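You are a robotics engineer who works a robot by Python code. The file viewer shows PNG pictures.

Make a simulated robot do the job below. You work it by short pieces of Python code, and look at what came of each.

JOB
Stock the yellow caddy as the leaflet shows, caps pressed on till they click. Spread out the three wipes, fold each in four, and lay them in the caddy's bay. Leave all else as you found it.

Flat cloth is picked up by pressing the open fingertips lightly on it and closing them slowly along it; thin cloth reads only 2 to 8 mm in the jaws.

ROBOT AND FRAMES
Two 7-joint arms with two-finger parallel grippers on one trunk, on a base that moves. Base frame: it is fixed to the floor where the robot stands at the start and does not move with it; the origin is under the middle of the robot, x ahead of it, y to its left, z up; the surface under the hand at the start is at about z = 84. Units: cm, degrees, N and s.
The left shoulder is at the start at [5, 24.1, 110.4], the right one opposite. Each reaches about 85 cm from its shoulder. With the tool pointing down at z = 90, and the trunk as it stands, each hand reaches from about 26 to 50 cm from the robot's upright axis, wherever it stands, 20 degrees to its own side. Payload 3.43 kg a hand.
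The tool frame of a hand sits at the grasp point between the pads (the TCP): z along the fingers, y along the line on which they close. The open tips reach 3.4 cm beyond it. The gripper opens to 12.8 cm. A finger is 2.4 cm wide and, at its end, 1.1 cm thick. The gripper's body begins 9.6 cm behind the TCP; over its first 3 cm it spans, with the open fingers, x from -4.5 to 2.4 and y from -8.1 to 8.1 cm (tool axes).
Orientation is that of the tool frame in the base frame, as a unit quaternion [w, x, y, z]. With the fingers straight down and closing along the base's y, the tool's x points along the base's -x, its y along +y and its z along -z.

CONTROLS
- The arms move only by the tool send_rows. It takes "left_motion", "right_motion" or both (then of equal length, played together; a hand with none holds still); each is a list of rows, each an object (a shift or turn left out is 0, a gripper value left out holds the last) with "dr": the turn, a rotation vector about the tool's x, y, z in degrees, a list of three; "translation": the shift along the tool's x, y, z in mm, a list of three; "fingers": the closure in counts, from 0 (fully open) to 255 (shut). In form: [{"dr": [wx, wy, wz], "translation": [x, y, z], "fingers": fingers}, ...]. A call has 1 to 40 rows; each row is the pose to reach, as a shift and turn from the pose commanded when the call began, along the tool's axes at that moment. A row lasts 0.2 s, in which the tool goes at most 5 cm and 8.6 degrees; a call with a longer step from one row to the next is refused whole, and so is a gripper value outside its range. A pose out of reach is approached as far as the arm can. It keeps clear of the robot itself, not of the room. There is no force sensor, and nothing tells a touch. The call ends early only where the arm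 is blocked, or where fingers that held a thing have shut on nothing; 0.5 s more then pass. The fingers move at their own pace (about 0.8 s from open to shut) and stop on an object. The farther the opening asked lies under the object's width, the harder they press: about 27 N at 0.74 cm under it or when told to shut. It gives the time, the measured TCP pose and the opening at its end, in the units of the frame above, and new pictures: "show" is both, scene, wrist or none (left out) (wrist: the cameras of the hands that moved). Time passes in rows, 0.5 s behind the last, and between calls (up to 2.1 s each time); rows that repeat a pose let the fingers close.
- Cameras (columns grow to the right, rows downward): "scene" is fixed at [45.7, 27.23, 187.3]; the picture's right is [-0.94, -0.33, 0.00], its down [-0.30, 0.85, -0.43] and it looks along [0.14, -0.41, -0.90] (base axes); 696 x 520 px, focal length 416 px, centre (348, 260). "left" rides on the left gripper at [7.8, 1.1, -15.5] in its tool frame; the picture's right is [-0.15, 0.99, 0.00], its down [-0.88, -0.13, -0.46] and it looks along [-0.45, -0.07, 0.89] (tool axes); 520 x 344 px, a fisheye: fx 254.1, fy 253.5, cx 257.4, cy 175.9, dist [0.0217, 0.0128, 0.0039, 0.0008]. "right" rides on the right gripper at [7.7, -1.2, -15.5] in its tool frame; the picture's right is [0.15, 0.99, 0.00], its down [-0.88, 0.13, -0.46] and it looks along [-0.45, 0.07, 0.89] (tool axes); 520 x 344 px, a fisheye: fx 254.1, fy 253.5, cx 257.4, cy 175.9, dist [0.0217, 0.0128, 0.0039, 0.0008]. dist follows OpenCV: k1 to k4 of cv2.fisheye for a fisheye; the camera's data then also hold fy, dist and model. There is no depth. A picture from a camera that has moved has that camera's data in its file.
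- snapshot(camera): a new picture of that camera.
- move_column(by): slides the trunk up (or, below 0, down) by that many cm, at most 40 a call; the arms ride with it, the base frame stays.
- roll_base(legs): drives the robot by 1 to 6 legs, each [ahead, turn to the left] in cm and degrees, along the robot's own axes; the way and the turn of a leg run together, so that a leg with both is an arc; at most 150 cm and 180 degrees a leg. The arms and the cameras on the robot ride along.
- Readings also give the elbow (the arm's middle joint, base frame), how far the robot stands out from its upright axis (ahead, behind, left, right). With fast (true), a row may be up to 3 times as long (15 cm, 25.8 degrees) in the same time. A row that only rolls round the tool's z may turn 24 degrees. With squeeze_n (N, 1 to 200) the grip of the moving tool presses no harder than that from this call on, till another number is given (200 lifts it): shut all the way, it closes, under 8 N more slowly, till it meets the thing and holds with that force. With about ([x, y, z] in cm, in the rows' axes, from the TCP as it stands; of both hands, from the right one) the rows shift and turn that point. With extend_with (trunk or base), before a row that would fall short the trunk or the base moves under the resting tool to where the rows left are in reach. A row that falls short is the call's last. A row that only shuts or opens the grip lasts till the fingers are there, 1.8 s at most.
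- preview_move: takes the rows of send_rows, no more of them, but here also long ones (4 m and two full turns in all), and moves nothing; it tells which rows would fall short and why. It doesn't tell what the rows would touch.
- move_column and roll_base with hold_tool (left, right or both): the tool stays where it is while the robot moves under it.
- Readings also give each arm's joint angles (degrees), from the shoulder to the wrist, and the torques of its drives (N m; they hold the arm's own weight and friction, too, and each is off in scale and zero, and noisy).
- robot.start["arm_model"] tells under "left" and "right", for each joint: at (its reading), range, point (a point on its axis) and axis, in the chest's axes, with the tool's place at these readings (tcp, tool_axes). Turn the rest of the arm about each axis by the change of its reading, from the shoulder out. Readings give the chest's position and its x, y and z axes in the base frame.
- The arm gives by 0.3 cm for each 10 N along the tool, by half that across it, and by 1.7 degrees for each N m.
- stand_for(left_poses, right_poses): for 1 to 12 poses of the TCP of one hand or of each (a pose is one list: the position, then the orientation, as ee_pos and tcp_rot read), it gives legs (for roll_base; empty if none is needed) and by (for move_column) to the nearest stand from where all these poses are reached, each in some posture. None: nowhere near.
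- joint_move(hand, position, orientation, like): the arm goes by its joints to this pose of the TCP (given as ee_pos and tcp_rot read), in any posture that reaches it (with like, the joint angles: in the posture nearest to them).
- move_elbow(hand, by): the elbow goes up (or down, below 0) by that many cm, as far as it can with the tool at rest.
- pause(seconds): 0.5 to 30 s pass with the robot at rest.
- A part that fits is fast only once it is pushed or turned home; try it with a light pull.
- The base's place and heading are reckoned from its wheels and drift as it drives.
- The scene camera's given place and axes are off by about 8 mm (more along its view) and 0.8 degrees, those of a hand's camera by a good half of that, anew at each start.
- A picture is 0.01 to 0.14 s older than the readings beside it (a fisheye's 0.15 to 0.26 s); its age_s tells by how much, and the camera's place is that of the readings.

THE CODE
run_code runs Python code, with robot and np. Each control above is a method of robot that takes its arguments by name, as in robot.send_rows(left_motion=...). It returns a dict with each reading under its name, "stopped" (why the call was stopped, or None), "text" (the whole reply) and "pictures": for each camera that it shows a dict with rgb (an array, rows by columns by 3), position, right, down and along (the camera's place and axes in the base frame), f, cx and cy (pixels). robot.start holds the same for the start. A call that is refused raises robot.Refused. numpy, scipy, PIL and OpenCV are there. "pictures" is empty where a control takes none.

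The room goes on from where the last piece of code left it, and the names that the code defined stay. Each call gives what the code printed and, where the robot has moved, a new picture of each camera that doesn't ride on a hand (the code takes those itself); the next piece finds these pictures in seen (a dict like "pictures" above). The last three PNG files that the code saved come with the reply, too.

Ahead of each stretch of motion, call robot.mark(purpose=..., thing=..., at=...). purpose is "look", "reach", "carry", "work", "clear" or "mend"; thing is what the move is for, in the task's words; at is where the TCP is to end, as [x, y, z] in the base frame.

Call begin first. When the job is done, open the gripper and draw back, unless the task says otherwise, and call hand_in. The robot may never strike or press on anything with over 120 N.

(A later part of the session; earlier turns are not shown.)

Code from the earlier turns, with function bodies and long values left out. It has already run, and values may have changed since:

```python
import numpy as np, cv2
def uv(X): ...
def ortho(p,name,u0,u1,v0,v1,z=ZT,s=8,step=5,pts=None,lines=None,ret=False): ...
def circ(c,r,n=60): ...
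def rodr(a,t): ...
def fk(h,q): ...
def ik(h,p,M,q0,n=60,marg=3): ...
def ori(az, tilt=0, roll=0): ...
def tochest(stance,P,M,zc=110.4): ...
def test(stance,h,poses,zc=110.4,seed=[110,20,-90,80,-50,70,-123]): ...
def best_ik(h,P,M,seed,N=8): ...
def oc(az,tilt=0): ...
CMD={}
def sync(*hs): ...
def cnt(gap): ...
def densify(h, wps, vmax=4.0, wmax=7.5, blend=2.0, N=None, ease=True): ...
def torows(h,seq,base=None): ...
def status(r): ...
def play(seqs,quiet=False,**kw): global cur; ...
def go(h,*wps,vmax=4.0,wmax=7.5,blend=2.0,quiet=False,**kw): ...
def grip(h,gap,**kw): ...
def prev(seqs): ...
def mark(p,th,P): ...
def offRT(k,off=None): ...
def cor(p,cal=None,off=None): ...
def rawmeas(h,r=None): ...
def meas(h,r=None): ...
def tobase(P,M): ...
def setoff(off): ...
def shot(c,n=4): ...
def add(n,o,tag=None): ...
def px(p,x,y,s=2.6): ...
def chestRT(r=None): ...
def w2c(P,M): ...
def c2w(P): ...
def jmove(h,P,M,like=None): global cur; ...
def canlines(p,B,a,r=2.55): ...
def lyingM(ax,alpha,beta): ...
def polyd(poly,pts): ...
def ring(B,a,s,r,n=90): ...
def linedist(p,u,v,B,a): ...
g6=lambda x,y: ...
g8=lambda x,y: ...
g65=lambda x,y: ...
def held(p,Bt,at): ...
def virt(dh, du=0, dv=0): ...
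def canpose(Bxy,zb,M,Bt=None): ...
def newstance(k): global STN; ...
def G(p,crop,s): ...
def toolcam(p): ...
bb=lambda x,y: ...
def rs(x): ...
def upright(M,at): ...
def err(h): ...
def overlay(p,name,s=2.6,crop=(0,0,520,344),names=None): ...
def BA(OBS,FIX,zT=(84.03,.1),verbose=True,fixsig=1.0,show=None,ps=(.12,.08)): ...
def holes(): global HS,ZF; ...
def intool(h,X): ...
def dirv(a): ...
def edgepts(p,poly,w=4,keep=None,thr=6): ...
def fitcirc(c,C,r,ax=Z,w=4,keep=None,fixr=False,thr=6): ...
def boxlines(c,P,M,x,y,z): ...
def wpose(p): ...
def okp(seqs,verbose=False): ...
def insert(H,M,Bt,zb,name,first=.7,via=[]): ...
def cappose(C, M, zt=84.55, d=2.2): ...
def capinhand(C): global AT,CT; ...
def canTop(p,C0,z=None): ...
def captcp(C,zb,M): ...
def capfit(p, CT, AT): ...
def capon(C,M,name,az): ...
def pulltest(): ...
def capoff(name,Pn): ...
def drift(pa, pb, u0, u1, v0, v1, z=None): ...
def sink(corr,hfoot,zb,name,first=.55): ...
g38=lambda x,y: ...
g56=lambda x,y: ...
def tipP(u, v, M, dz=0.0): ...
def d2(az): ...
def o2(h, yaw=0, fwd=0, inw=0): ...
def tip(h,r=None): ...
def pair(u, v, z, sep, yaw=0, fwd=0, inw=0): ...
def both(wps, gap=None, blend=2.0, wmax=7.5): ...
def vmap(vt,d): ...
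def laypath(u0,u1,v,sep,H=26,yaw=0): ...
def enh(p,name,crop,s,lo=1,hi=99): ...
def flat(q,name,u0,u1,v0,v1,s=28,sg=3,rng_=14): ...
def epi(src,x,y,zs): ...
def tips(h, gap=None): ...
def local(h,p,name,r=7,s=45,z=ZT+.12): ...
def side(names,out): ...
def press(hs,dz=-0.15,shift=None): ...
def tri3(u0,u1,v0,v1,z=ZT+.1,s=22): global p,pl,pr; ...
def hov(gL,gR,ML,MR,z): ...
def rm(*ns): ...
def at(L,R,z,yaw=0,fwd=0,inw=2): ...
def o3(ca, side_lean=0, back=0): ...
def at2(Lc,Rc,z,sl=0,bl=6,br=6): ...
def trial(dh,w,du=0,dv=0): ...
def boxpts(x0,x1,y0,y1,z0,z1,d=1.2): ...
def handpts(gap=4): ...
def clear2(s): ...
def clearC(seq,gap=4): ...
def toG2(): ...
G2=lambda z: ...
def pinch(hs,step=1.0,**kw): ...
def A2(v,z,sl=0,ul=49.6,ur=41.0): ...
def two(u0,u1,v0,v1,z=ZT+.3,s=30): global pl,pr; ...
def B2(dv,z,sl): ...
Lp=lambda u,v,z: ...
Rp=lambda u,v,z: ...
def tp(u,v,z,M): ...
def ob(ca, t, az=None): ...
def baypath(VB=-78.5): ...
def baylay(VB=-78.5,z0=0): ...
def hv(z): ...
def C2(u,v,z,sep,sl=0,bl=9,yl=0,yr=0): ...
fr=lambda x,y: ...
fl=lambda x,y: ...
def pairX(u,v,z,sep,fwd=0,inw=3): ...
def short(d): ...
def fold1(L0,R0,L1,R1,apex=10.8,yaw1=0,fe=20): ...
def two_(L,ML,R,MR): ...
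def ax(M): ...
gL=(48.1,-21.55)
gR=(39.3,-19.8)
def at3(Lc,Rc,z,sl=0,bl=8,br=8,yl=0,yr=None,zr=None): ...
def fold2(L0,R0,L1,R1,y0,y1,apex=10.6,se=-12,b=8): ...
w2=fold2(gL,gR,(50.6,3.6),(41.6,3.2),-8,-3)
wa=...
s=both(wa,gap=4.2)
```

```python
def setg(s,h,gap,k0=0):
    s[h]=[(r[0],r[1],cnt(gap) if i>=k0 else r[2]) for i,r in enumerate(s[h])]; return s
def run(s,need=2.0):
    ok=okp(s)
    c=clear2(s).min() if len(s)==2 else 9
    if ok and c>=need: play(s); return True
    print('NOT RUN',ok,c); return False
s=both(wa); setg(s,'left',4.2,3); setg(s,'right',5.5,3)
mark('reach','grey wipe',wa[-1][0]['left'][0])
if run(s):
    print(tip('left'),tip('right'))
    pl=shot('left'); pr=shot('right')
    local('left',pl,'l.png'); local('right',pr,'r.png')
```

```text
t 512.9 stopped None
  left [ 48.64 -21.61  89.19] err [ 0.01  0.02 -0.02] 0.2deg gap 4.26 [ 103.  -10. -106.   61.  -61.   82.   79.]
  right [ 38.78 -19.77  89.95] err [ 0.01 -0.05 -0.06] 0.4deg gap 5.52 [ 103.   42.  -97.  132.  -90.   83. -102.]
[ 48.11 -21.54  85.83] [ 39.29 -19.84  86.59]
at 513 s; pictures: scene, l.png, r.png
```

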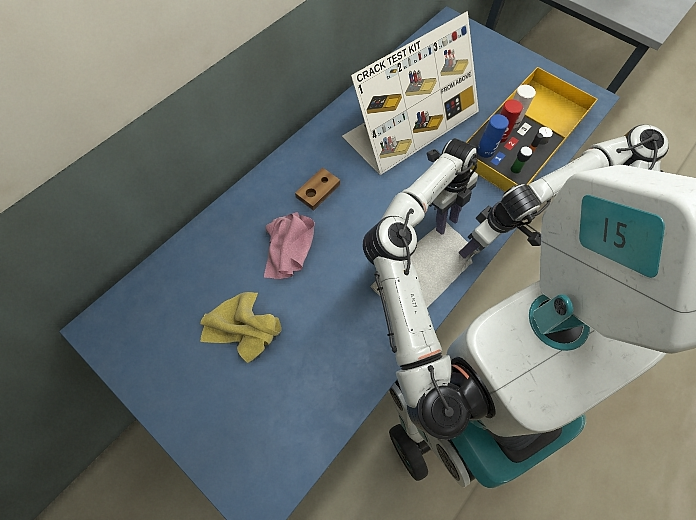

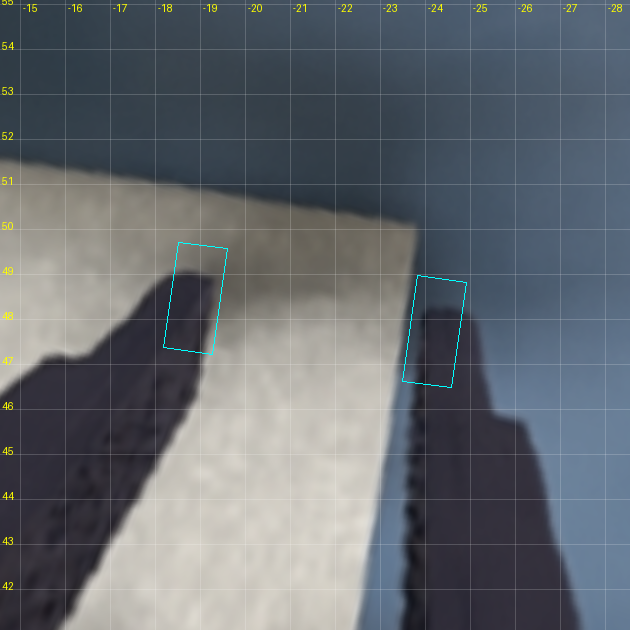

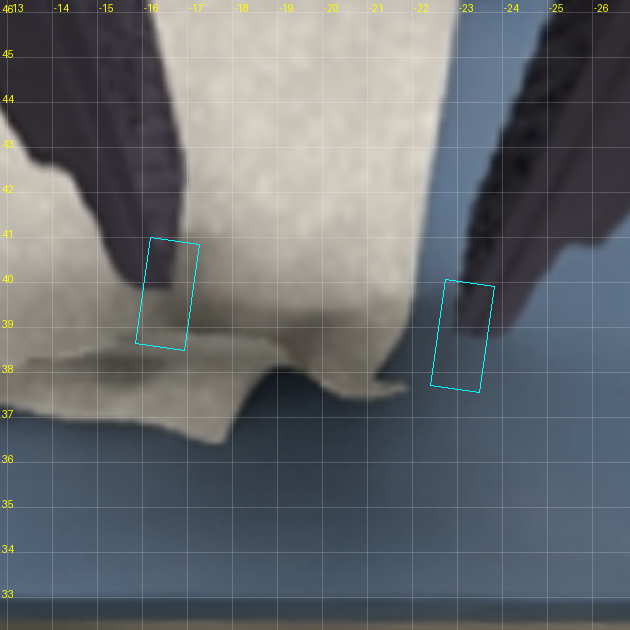

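```python
mark('reach','grey wipe',tp(48.1,-21.85,0,o3(-8,0,9))[0])
press(['left','right'],-0.18,shift={'left':(0.1,-0.3),'right':(0.6,0.0)})
pinch(['left','right'],step=1.2)
print(tip('left'),tip('right'))
pl=shot('left'); pr=shot('right')
local('left',pl,'l.png'); local('right',pr,'r.png')
```

```text
t 514.6 stopped None
  left [ 48.74 -21.84  87.67] err [0.02 0.09 0.25] 0.3deg gap 4.26 [ 101.  -10. -107.   60.  -62.   81.   78.]
  right [ 39.35 -19.71  87.7 ] err [-0.03  0.02  0.28] 0.5deg gap 5.52 [ 100.   41.  -99.  132.  -94.   81. -102.]
t 518.6 stopped None
  left [ 48.73 -21.91  87.66] err [0.   0.02 0.24] 0.2deg gap 0.28 [ 101.  -11. -107.   59.  -62.   82.   78.]
  right [ 39.44 -19.76  87.73] err [ 0.07 -0.03  0.31] 0.2deg gap 1.09 [ 100.   41.  -99.  132.  -94.   81. -102.]
[ 48.2  -21.84  84.3 ] [ 39.96 -19.82  84.37]
at 519 s; pictures: scene, l.png, r.png
```

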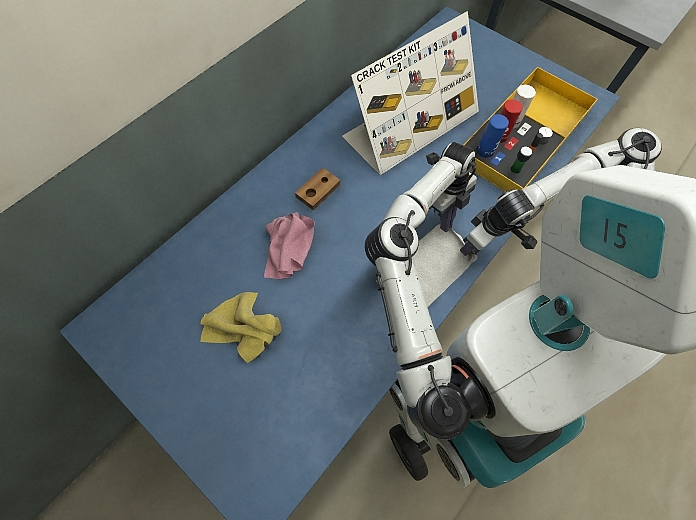

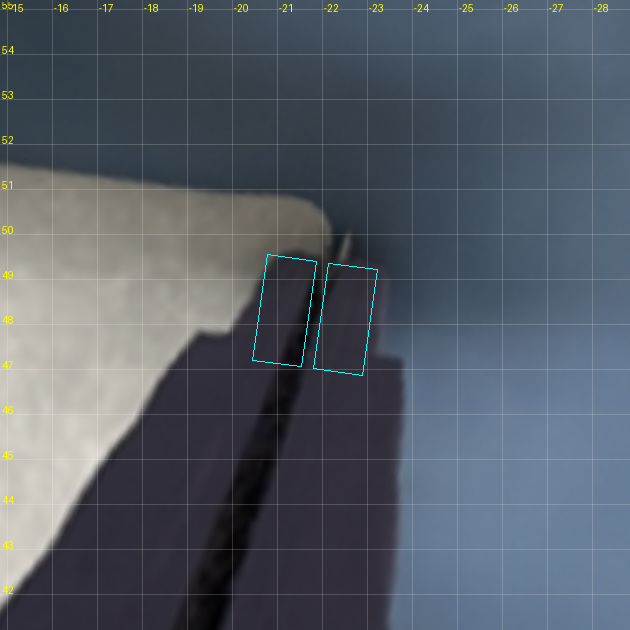

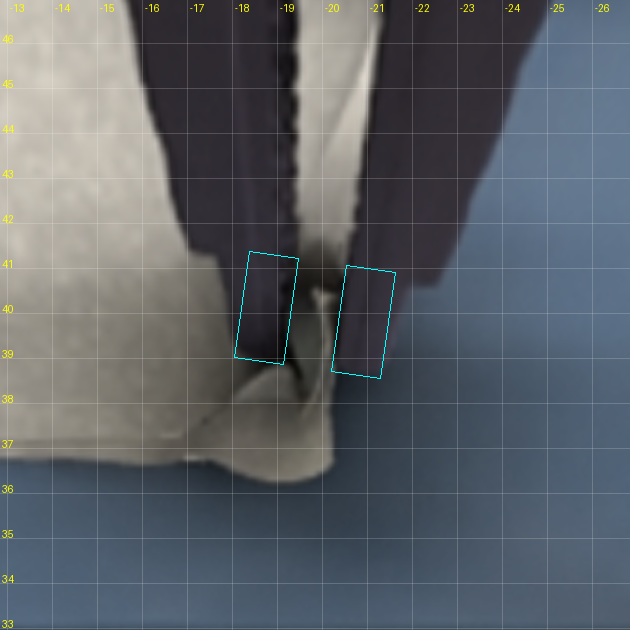

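```python
ps=shot('scene')
ortho(pl,'a.png',33,58,-26,11,z=84.3,s=22); ortho(pr,'b.png',33,58,-26,11,z=84.3,s=22); ortho(ps,'c.png',33,58,-26,11,z=84.3,s=22)
```

```text
at 519 s; pictures: a.png, b.png, c.png
```

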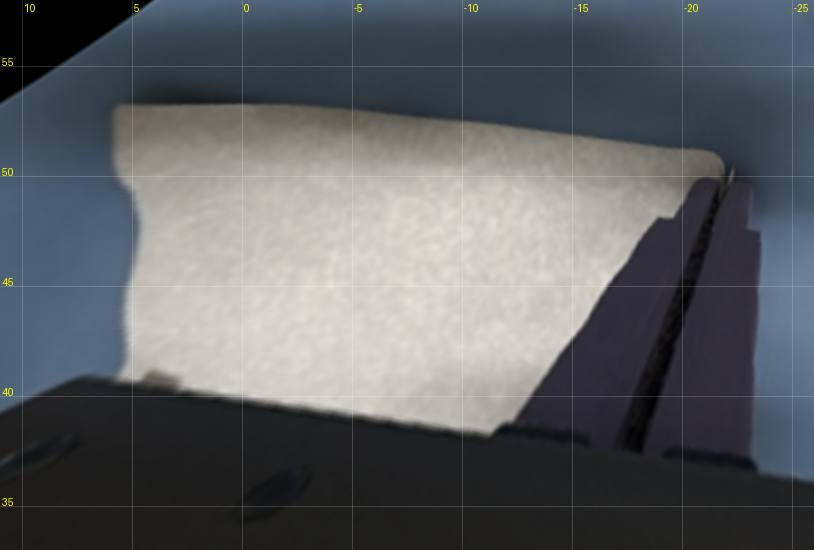

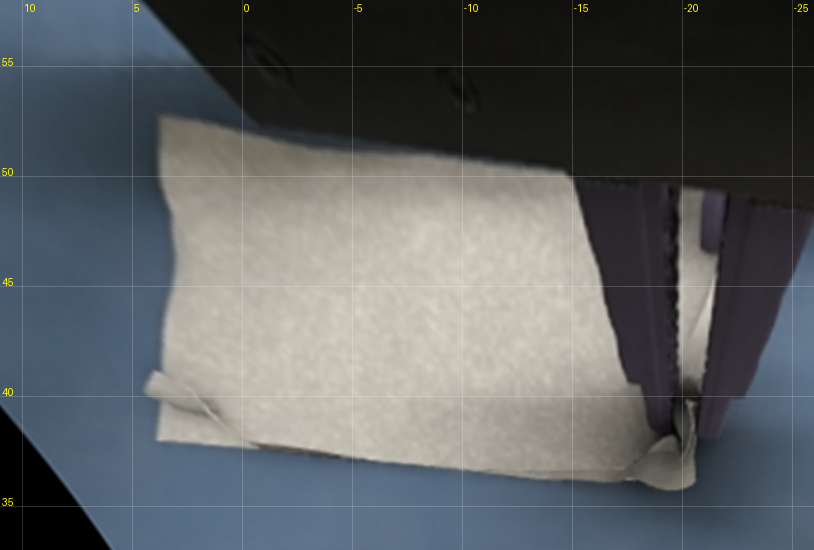

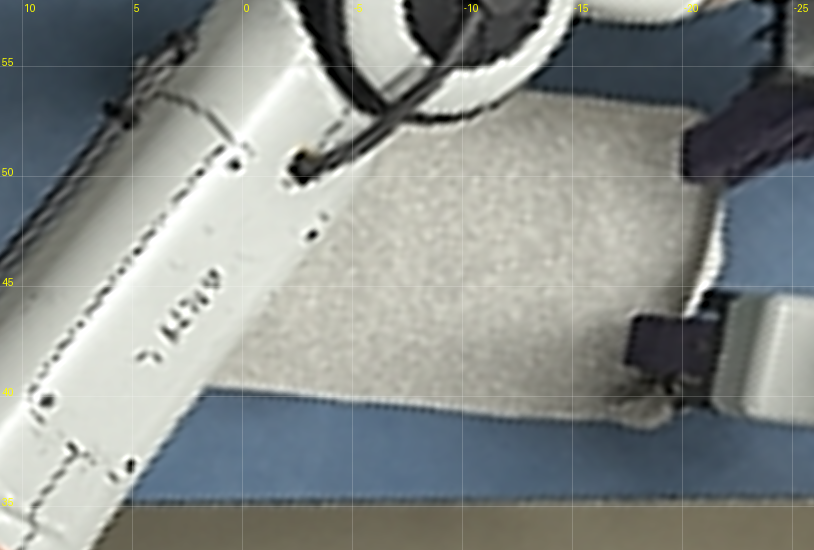

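```python
def maps(u0,u1,v0,v1,z=84.3,s=18,cams=('left','right','scene'),step=2):
    ns=[]
    for c in cams:
        p=shot(c); globals()['p'+c[0]]=p; n='m_'+c+'.png'; ortho(cor(p),n,u0,u1,v0,v1,z=z,s=s,step=step); ns.append(n)
    side(ns,'abc.png'); rm(*ns)
maps(33,58,-26,11)
```

```text
at 519 s; pictures: abc.png
```

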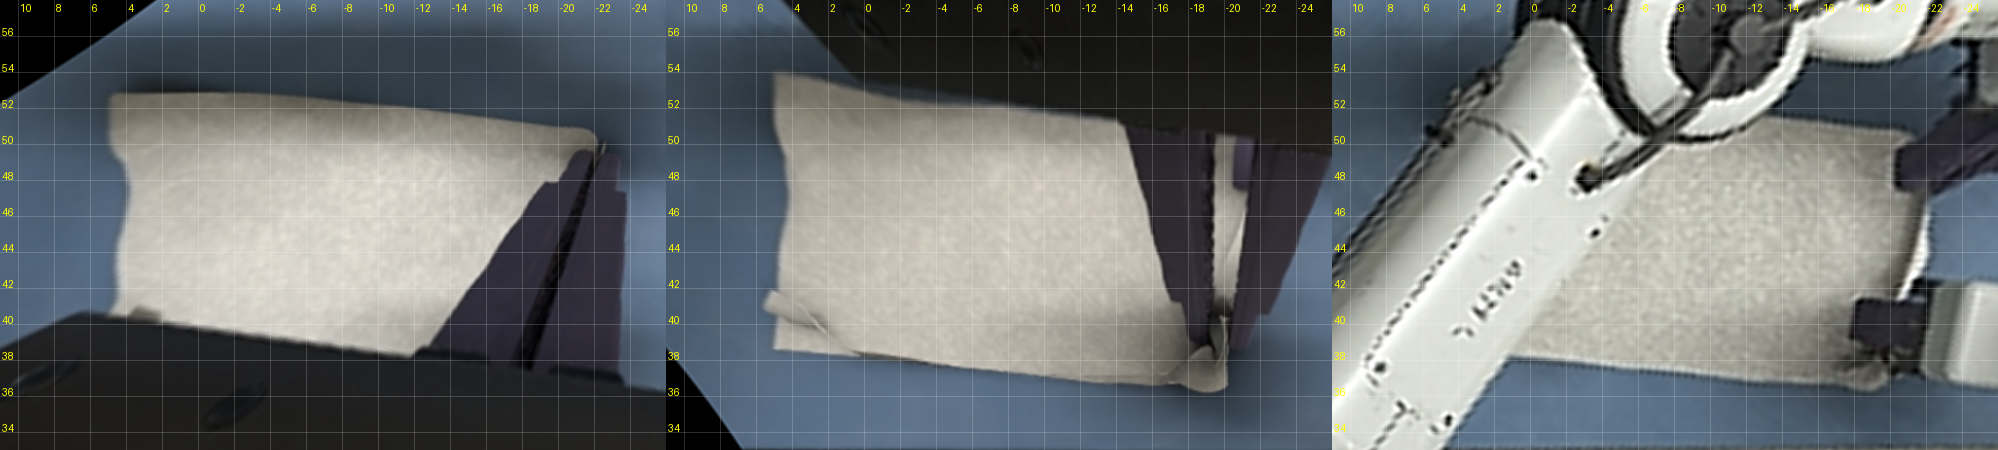

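```python
w2=fold2((48.2,-21.85),(39.95,-19.8),(50.35,1.5),(41.85,1.0),-8,-1,apex=10.8,se=-12,b=9)
s=both(w2); print(len(s['left']),clear2(s).min())
mark('work','grey wipe',w2[-1][0]['left'][0])
if run(s):
    print(tip('left'),tip('right'))
    maps(34,58,-14,11,z=84.6,s=26)
```

```text
17 3.4
t 522.5 stopped None
  left [50.81  2.22 89.15] err [-0.07  0.03  0.01] 0.0deg gap 0.28 [ 110.   45. -111.  118.  -70.   67.   85.]
  right [41.32  1.64 89.12] err [-0.   -0.07 -0.01] 0.6deg gap 1.04 [108. -12. -98. 105. -84.  87. -86.]
[50.28  1.53 85.86] [41.86  0.96 85.83]
at 523 s; pictures: scene, abc.png
```

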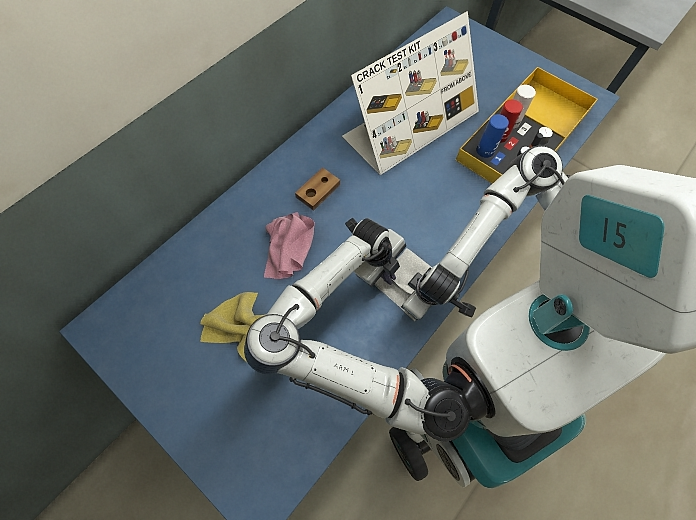

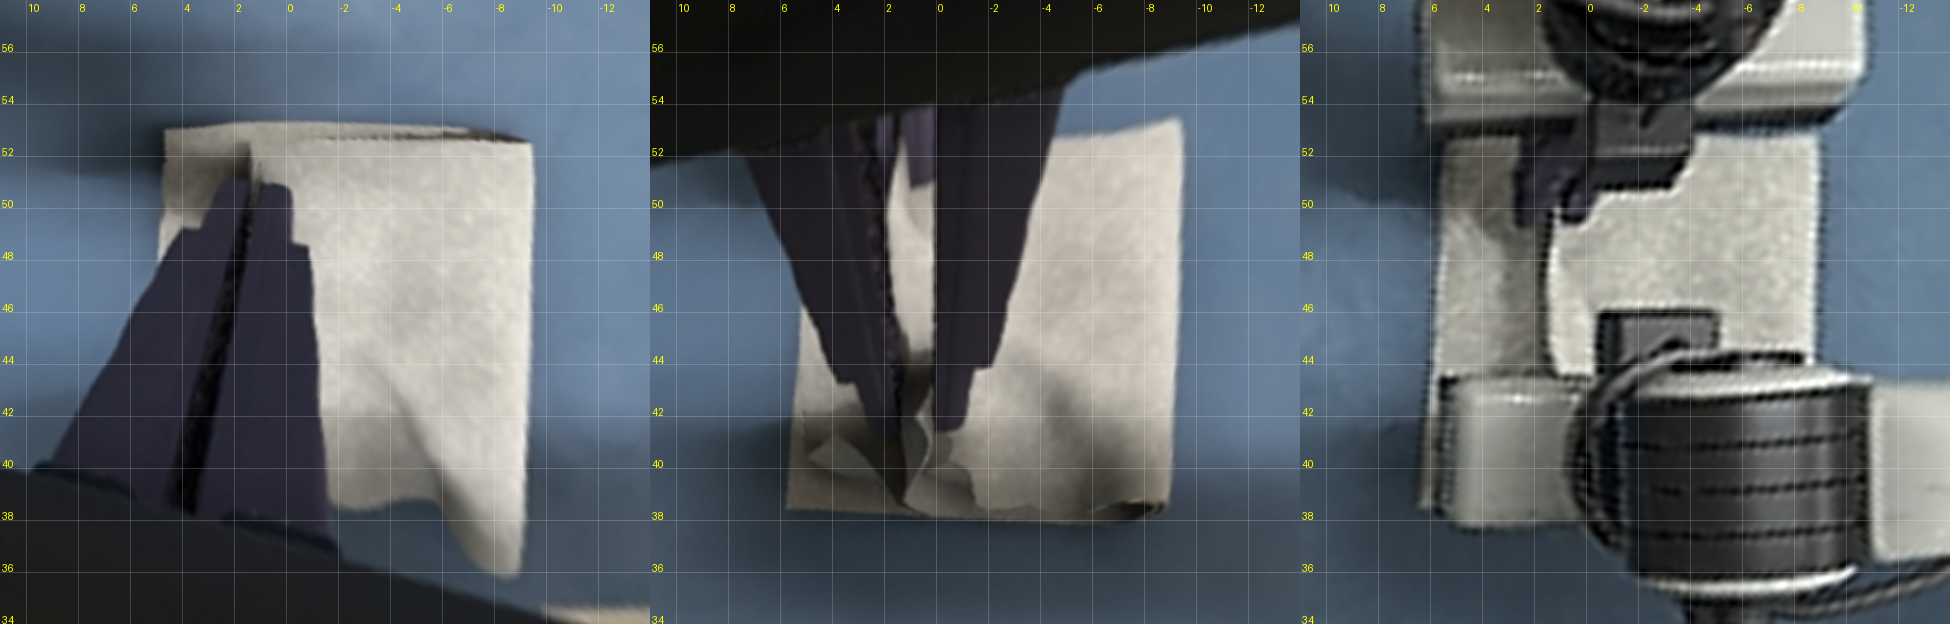

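```python
enh(pl,'l.png',(150,60,400,280),4); enh(pr,'r.png',(130,60,380,280),4)
```

```text
at 523 s; pictures: l.png, r.png
```

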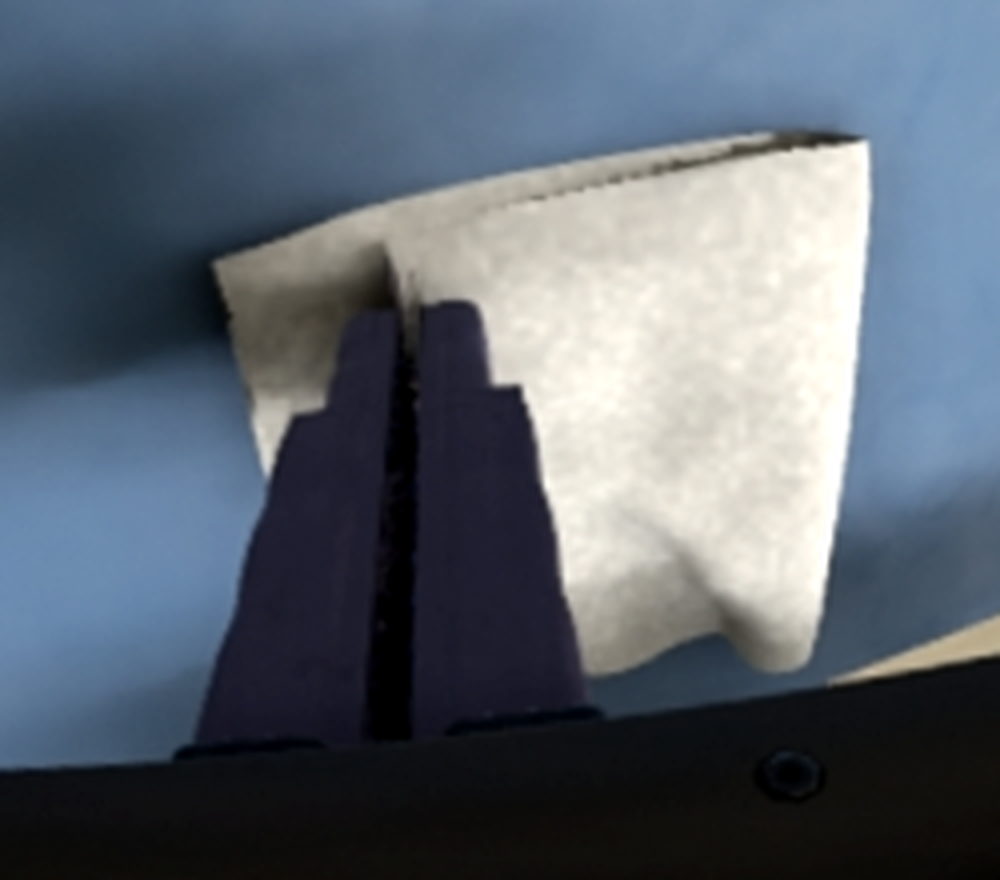

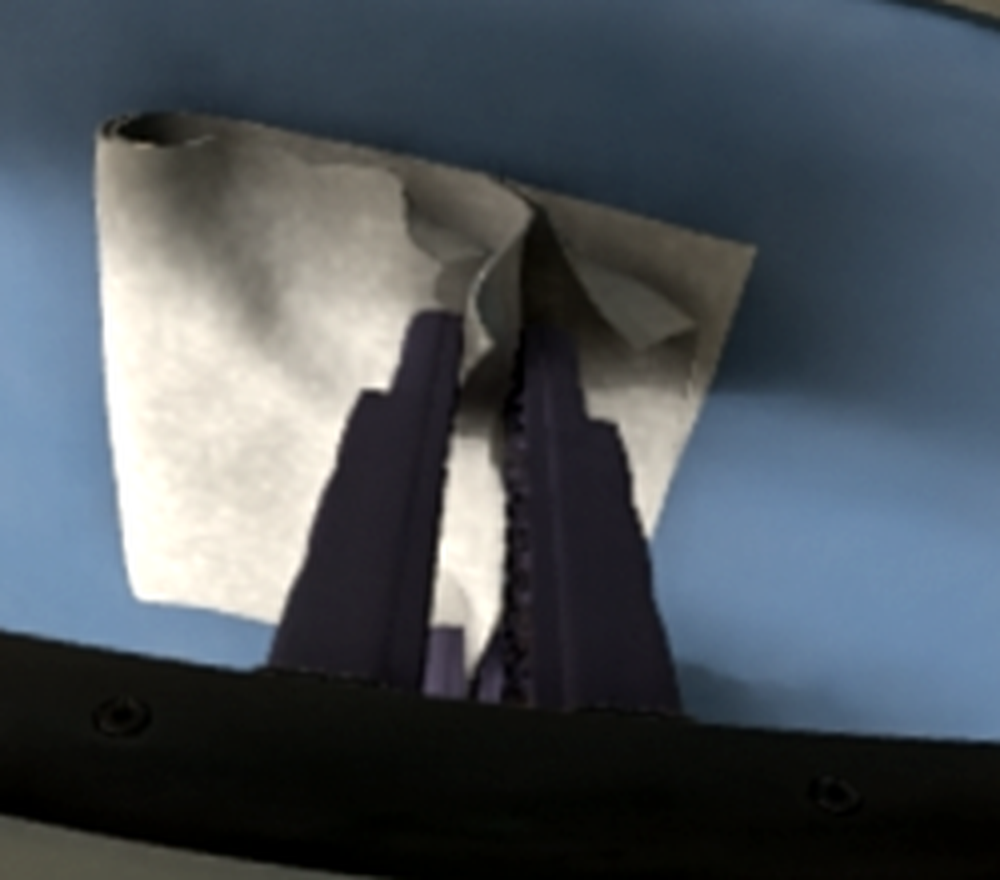

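```python
mark('work','grey wipe',tp(50.35,7,1.2,o3(-1,-6,9))[0])
s=both([(at3((50.35,2.1),(41.9,2.1),1.5,-12,9,9,-1),1.0)]); run(s)
grip('left',2.4)
hold=CMD['right']
w=[({'left':tuple(tp(50.5,4.3,1.2,o3(-1,-8,9))[:2]),'right':(hold[0],hold[1])},1.0),({'left':tuple(tp(50.6,6.9,1.1,o3(-1,-3,9))[:2]),'right':(hold[0],hold[1])},1.0)]
run(both(w,blend=1.0))
maps(34,58,-14,11,z=84.6,s=26)
enh(pl,'l.png',(150,60,400,280),4); enh(pr,'r.png',(130,60,380,280),4)
```

```text
t 523.4 stopped None
  left [50.82  2.78 88.87] err [-0.06 -0.    0.03] 0.1deg gap 0.28 [ 110.   46. -111.  118.  -70.   67.   84.]
  right [41.41  2.73 88.89] err [ 0.04 -0.08  0.06] 0.2deg gap 1.04 [108. -14. -98. 103. -84.  87. -86.]
t 524.2 stopped None
  left [50.9   2.85 88.88] err [0.02 0.06 0.04] 0.1deg gap 2.38 [ 110.   46. -111.  118.  -70.   67.   84.]
  right [41.4   2.71 88.9 ] err [ 0.03 -0.09  0.07] 0.3deg gap 1.04 [108. -14. -98. 103. -84.  87. -86.]
t 525.7 stopped None
  left [51.13  7.1  88.47] err [-0.    0.03 -0.03] 0.1deg gap 2.38 [ 112.   47. -113.  118.  -70.   75.   85.]
  right [41.41  2.71 88.9 ] err [ 0.04 -0.1   0.07] 0.3deg gap 1.04 [108. -14. -98. 103. -84.  87. -86.]
at 526 s; pictures: scene, abc.png, l.png, r.png
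```

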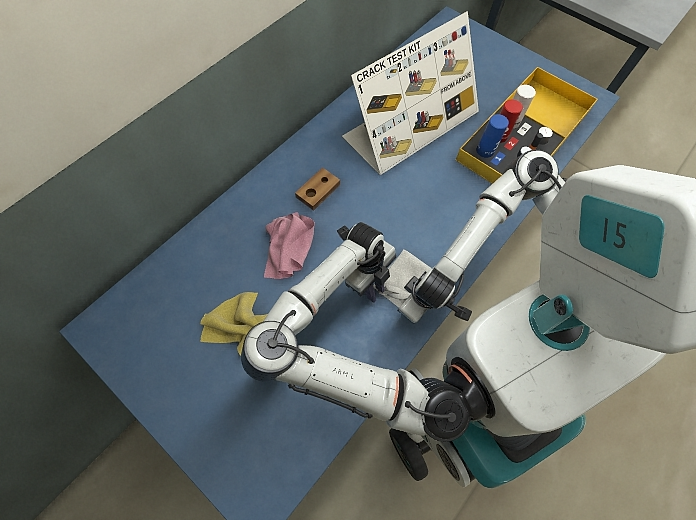

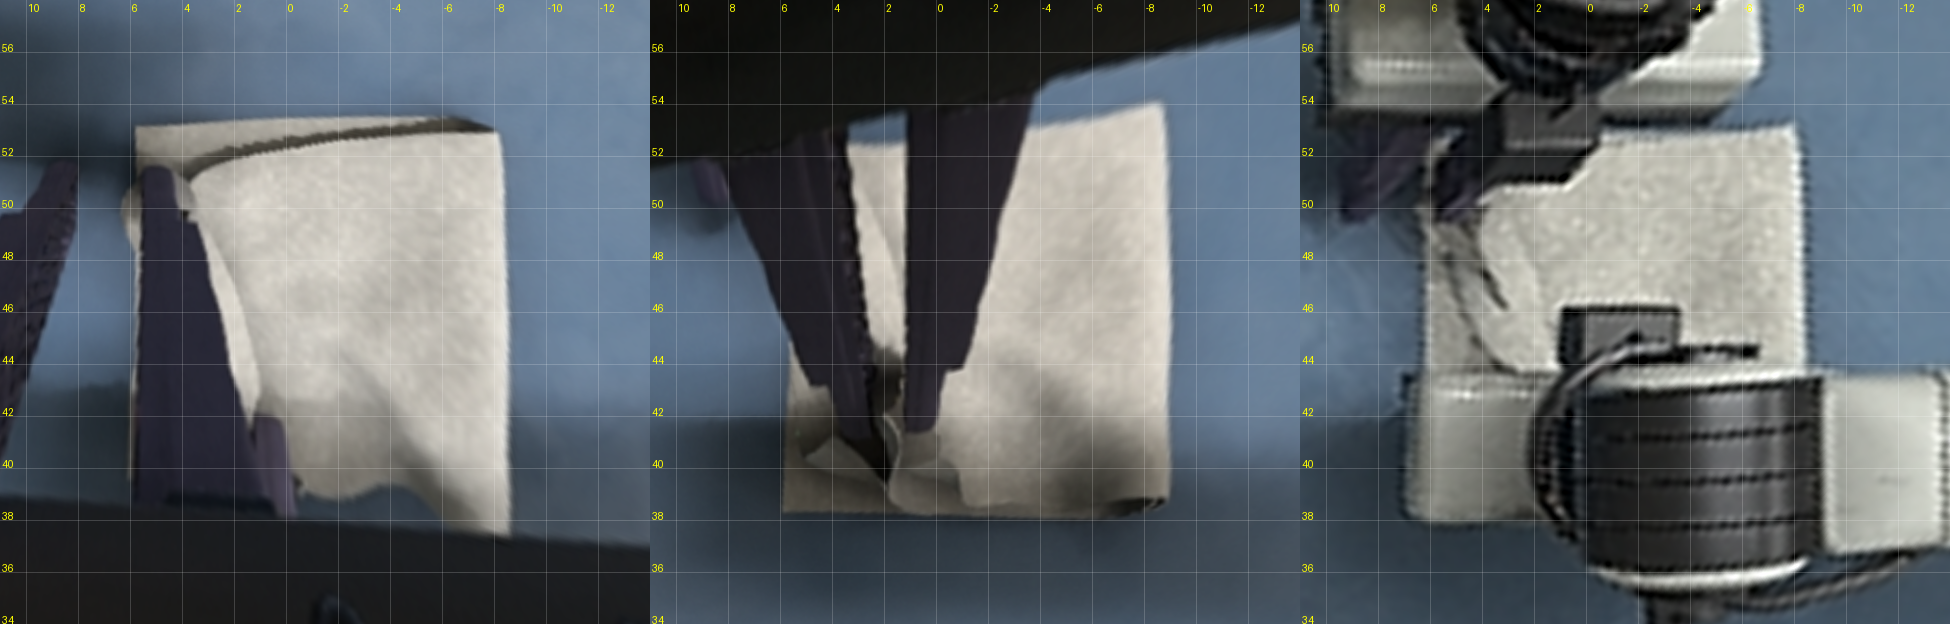

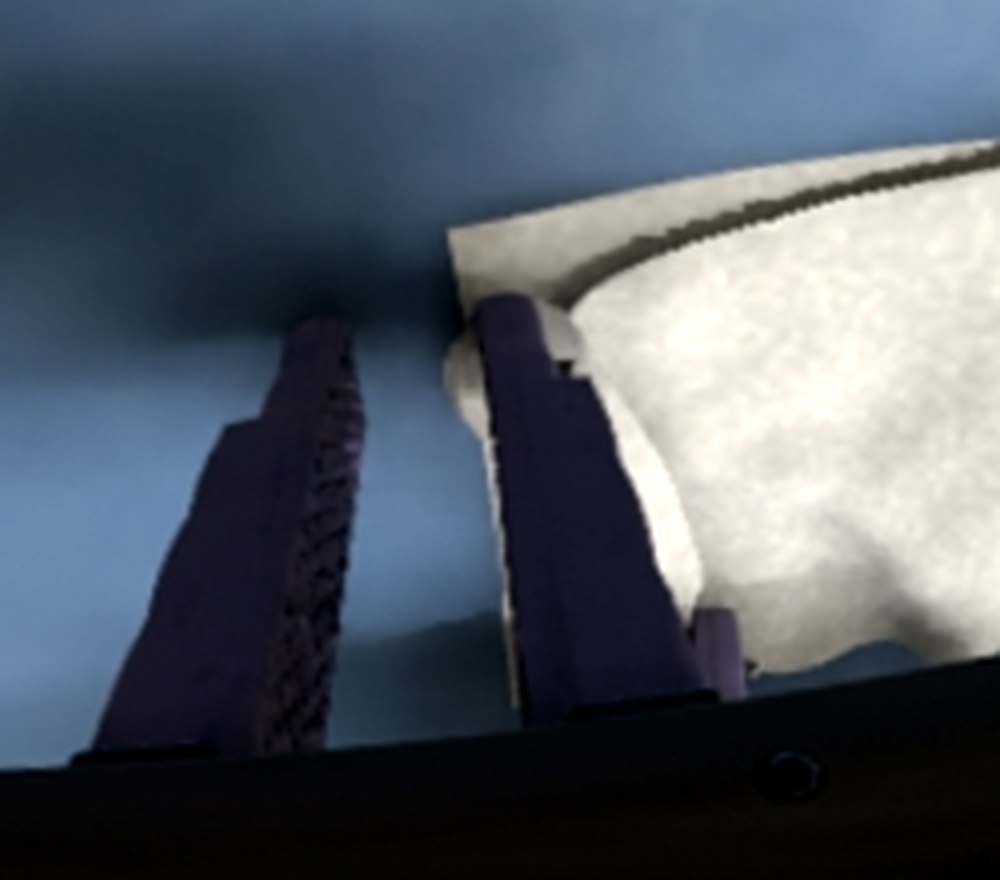

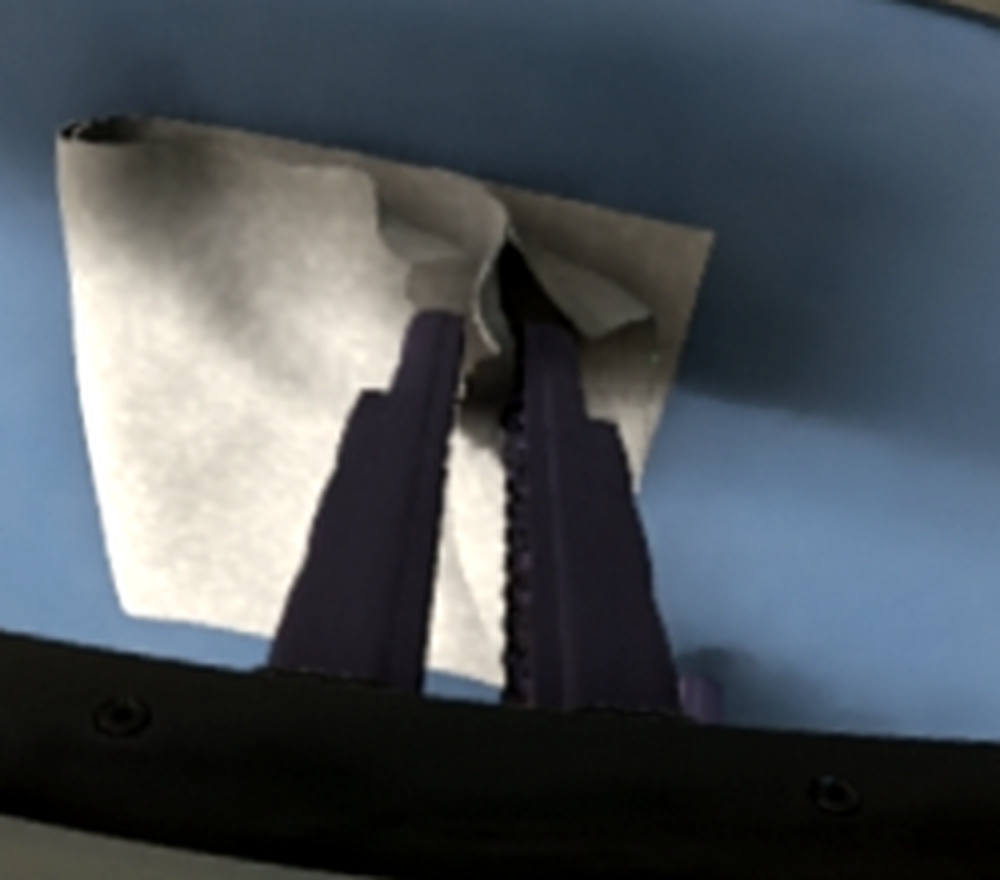

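```python
mark('clear','grey wipe',tp(50.4,3,4,o3(-1,0,9))[0])
hold=CMD['right']
w=[({'left':tuple(tp(50.7,8.0,1.3,o3(-1,-2,9))[:2]),'right':(hold[0],hold[1])},1.0)]
s=both(w); setg(s,'right',2.6,0); 
w+= [({'left':tuple(tp(50.7,8.0,3.5,o3(-1,0,9))[:2]),'right':(hold[0],hold[1])},1.0),
     (two_((50.7,7.0,4.5),o3(-1,0,9),(41.9,5.5,1.6),o3(179,-3,9)),1.0),
     (two_((50.7,6.5,5),o3(-1,0,9),(41.9,7.0,4.5),o3(179,0,9)),1.5)]
s=both(w,blend=0.8); setg(s,'right',2.6,0); print(len(s['left']),[np.round(uv(r[0]),1)[1:] for r in s['right']])
run(s)
maps(34,58,-14,11,z=84.6,s=26)
enh(pl,'l.png',(150,30,400,250),4); enh(pr,'r.png',(130,30,380,250),4)
```

```text
9 [array([ 2.8, 88.8]), array([ 2.8, 88.8]), array([ 2.8, 88.8]), array([ 3.2, 88.9]), array([ 4.2, 88.9]), array([ 5.2, 89. ]), array([ 6. , 89.7]), array([ 6.6, 91.1]), array([ 7. , 91.9])]
t 528.0 stopped None
  left [51.19  6.52 92.4 ] err [-0.04  0.03 -0.01] 0.1deg gap 2.38 [ 116.   44. -110.  115.  -65.   82.   86.]
  right [41.44  6.9  91.94] err [ 0.07 -0.11  0.03] 0.5deg gap 2.66 [107. -11. -91. 103. -84.  83. -86.]
at 528 s; pictures: scene, abc.png, l.png, r.png
```

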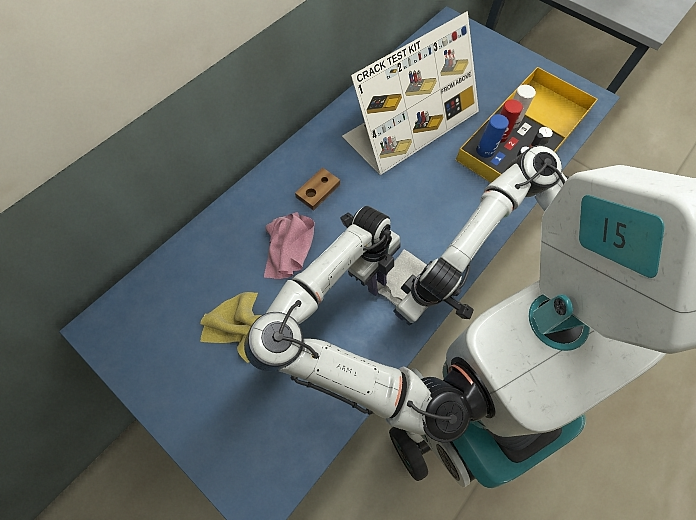

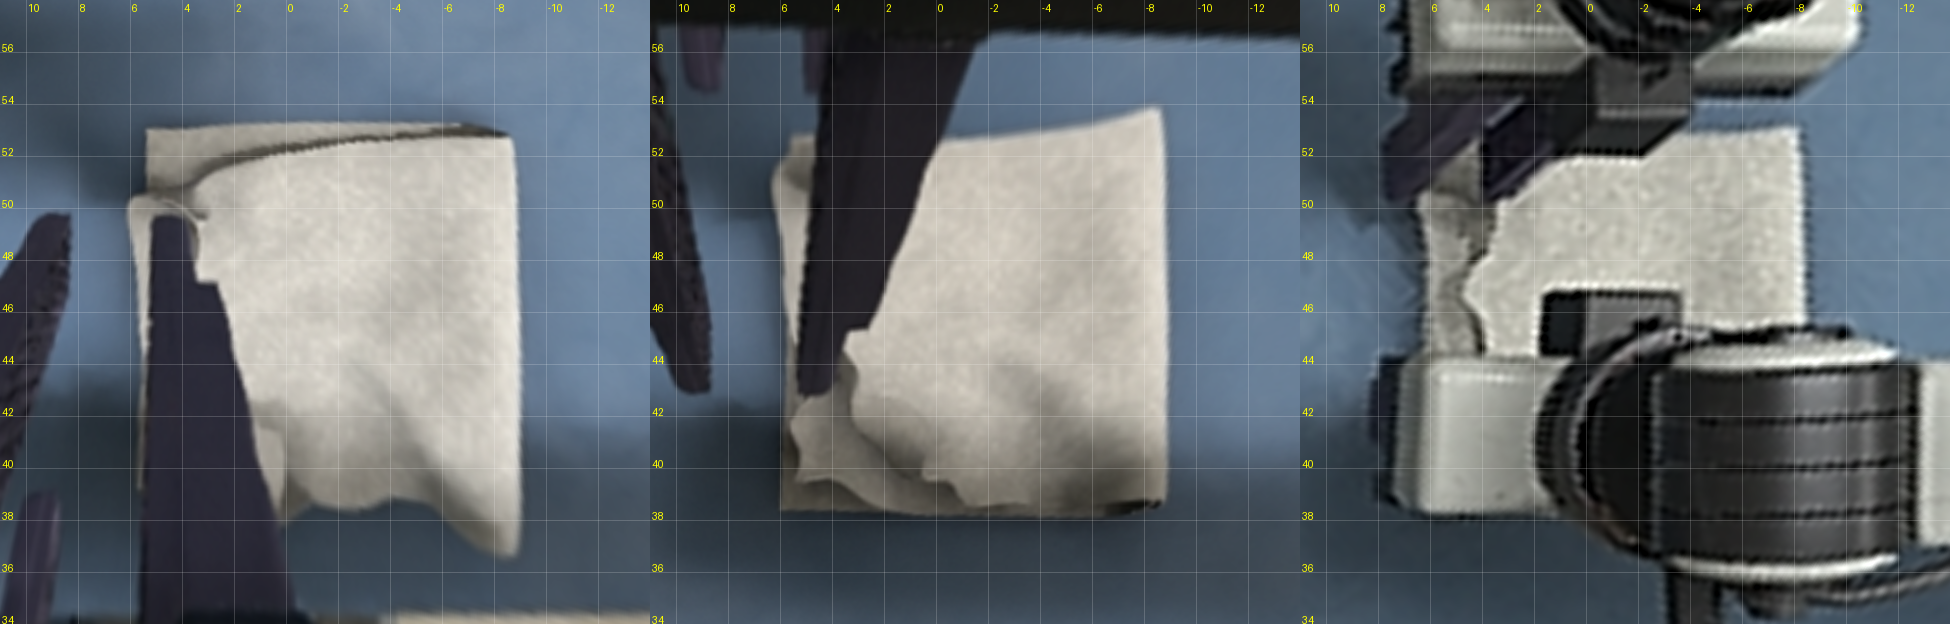

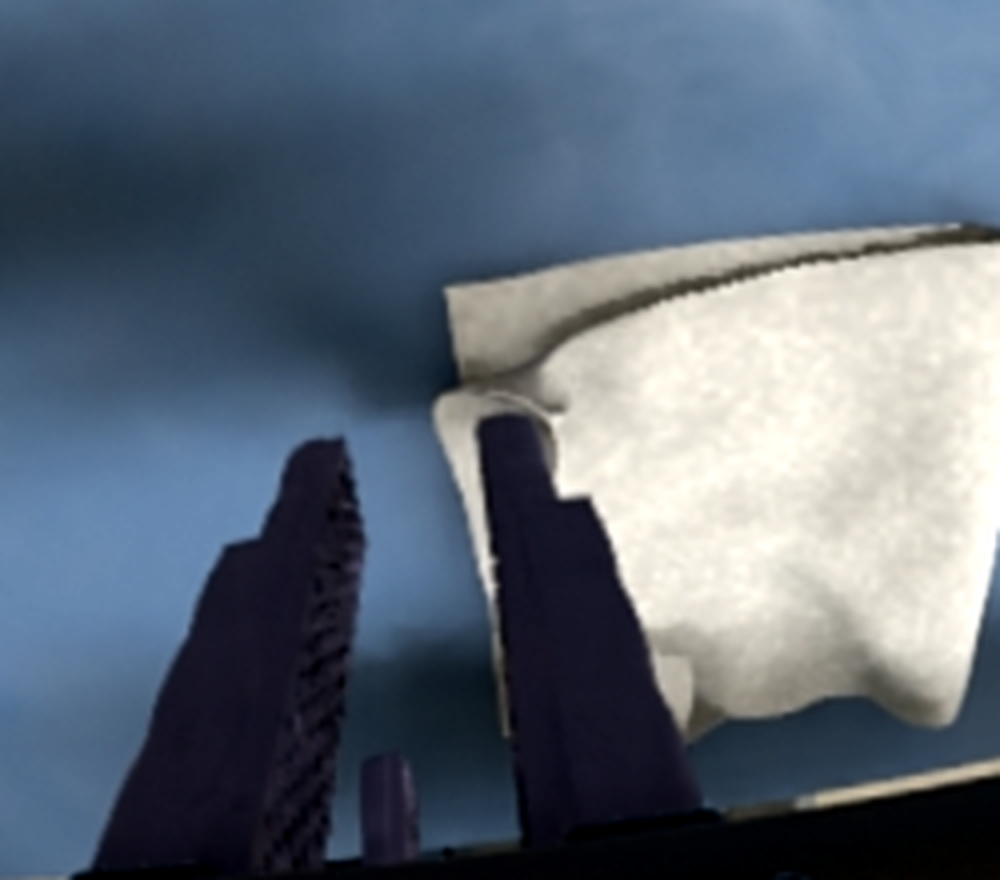

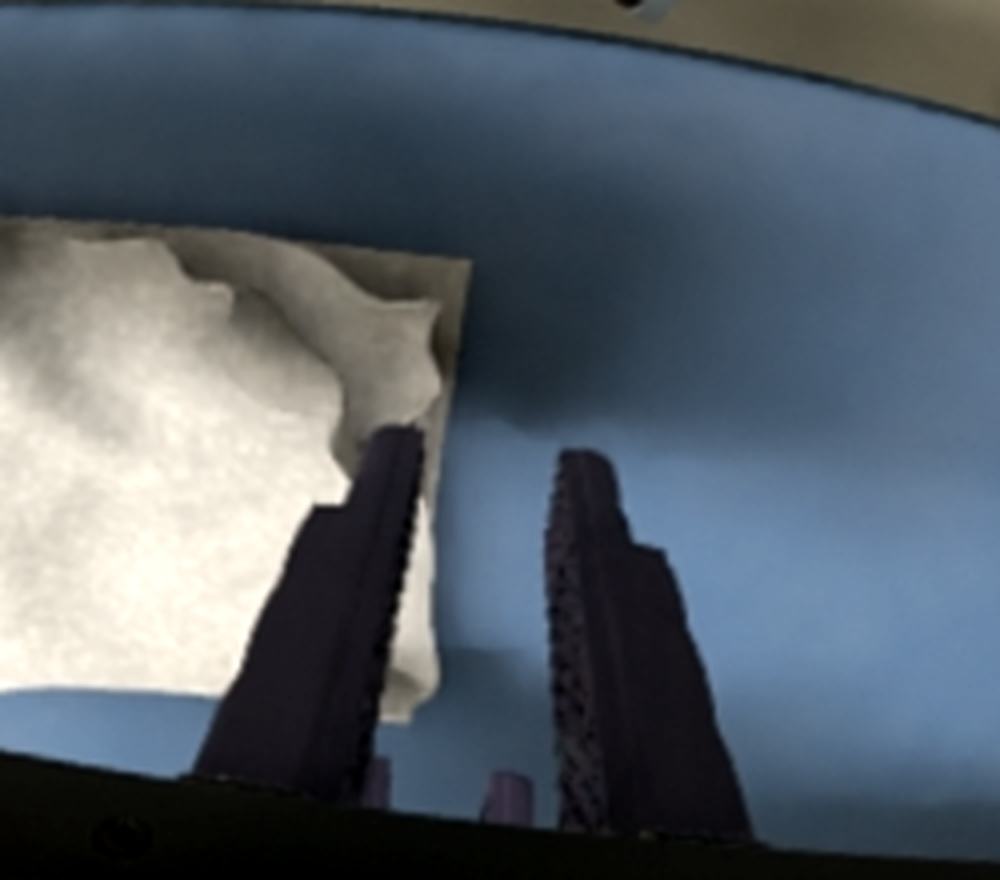

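```python
mark('mend','grey wipe',tp(41,-2,3.5,o3(179,0,9))[0])
s=both([(two_((50.0,-0.5,4),o3(-1,3,9),(41.0,-2.2,4),o3(179,3,9)),2)]); setg(s,'left',0.4); setg(s,'right',0.4)
run(s)
maps(34,58,-12,11,z=85.0,s=28)
enh(pl,'l.png',(110,50,360,270),4); enh(pr,'r.png',(170,50,420,270),4)
```

```text
t 529.9 stopped None
  left [50.48 -0.64 91.39] err [-0.05  0.05 -0.01] 0.2deg gap 0.39 [ 113.   28. -109.  105.  -63.   80.   90.]
  right [40.49 -2.4  91.43] err [ 0.02 -0.04  0.03] 0.1deg gap 0.5 [105.   9. -92. 120. -86.  80. -89.]
at 530 s; pictures: scene, abc.png, l.png, r.png
```

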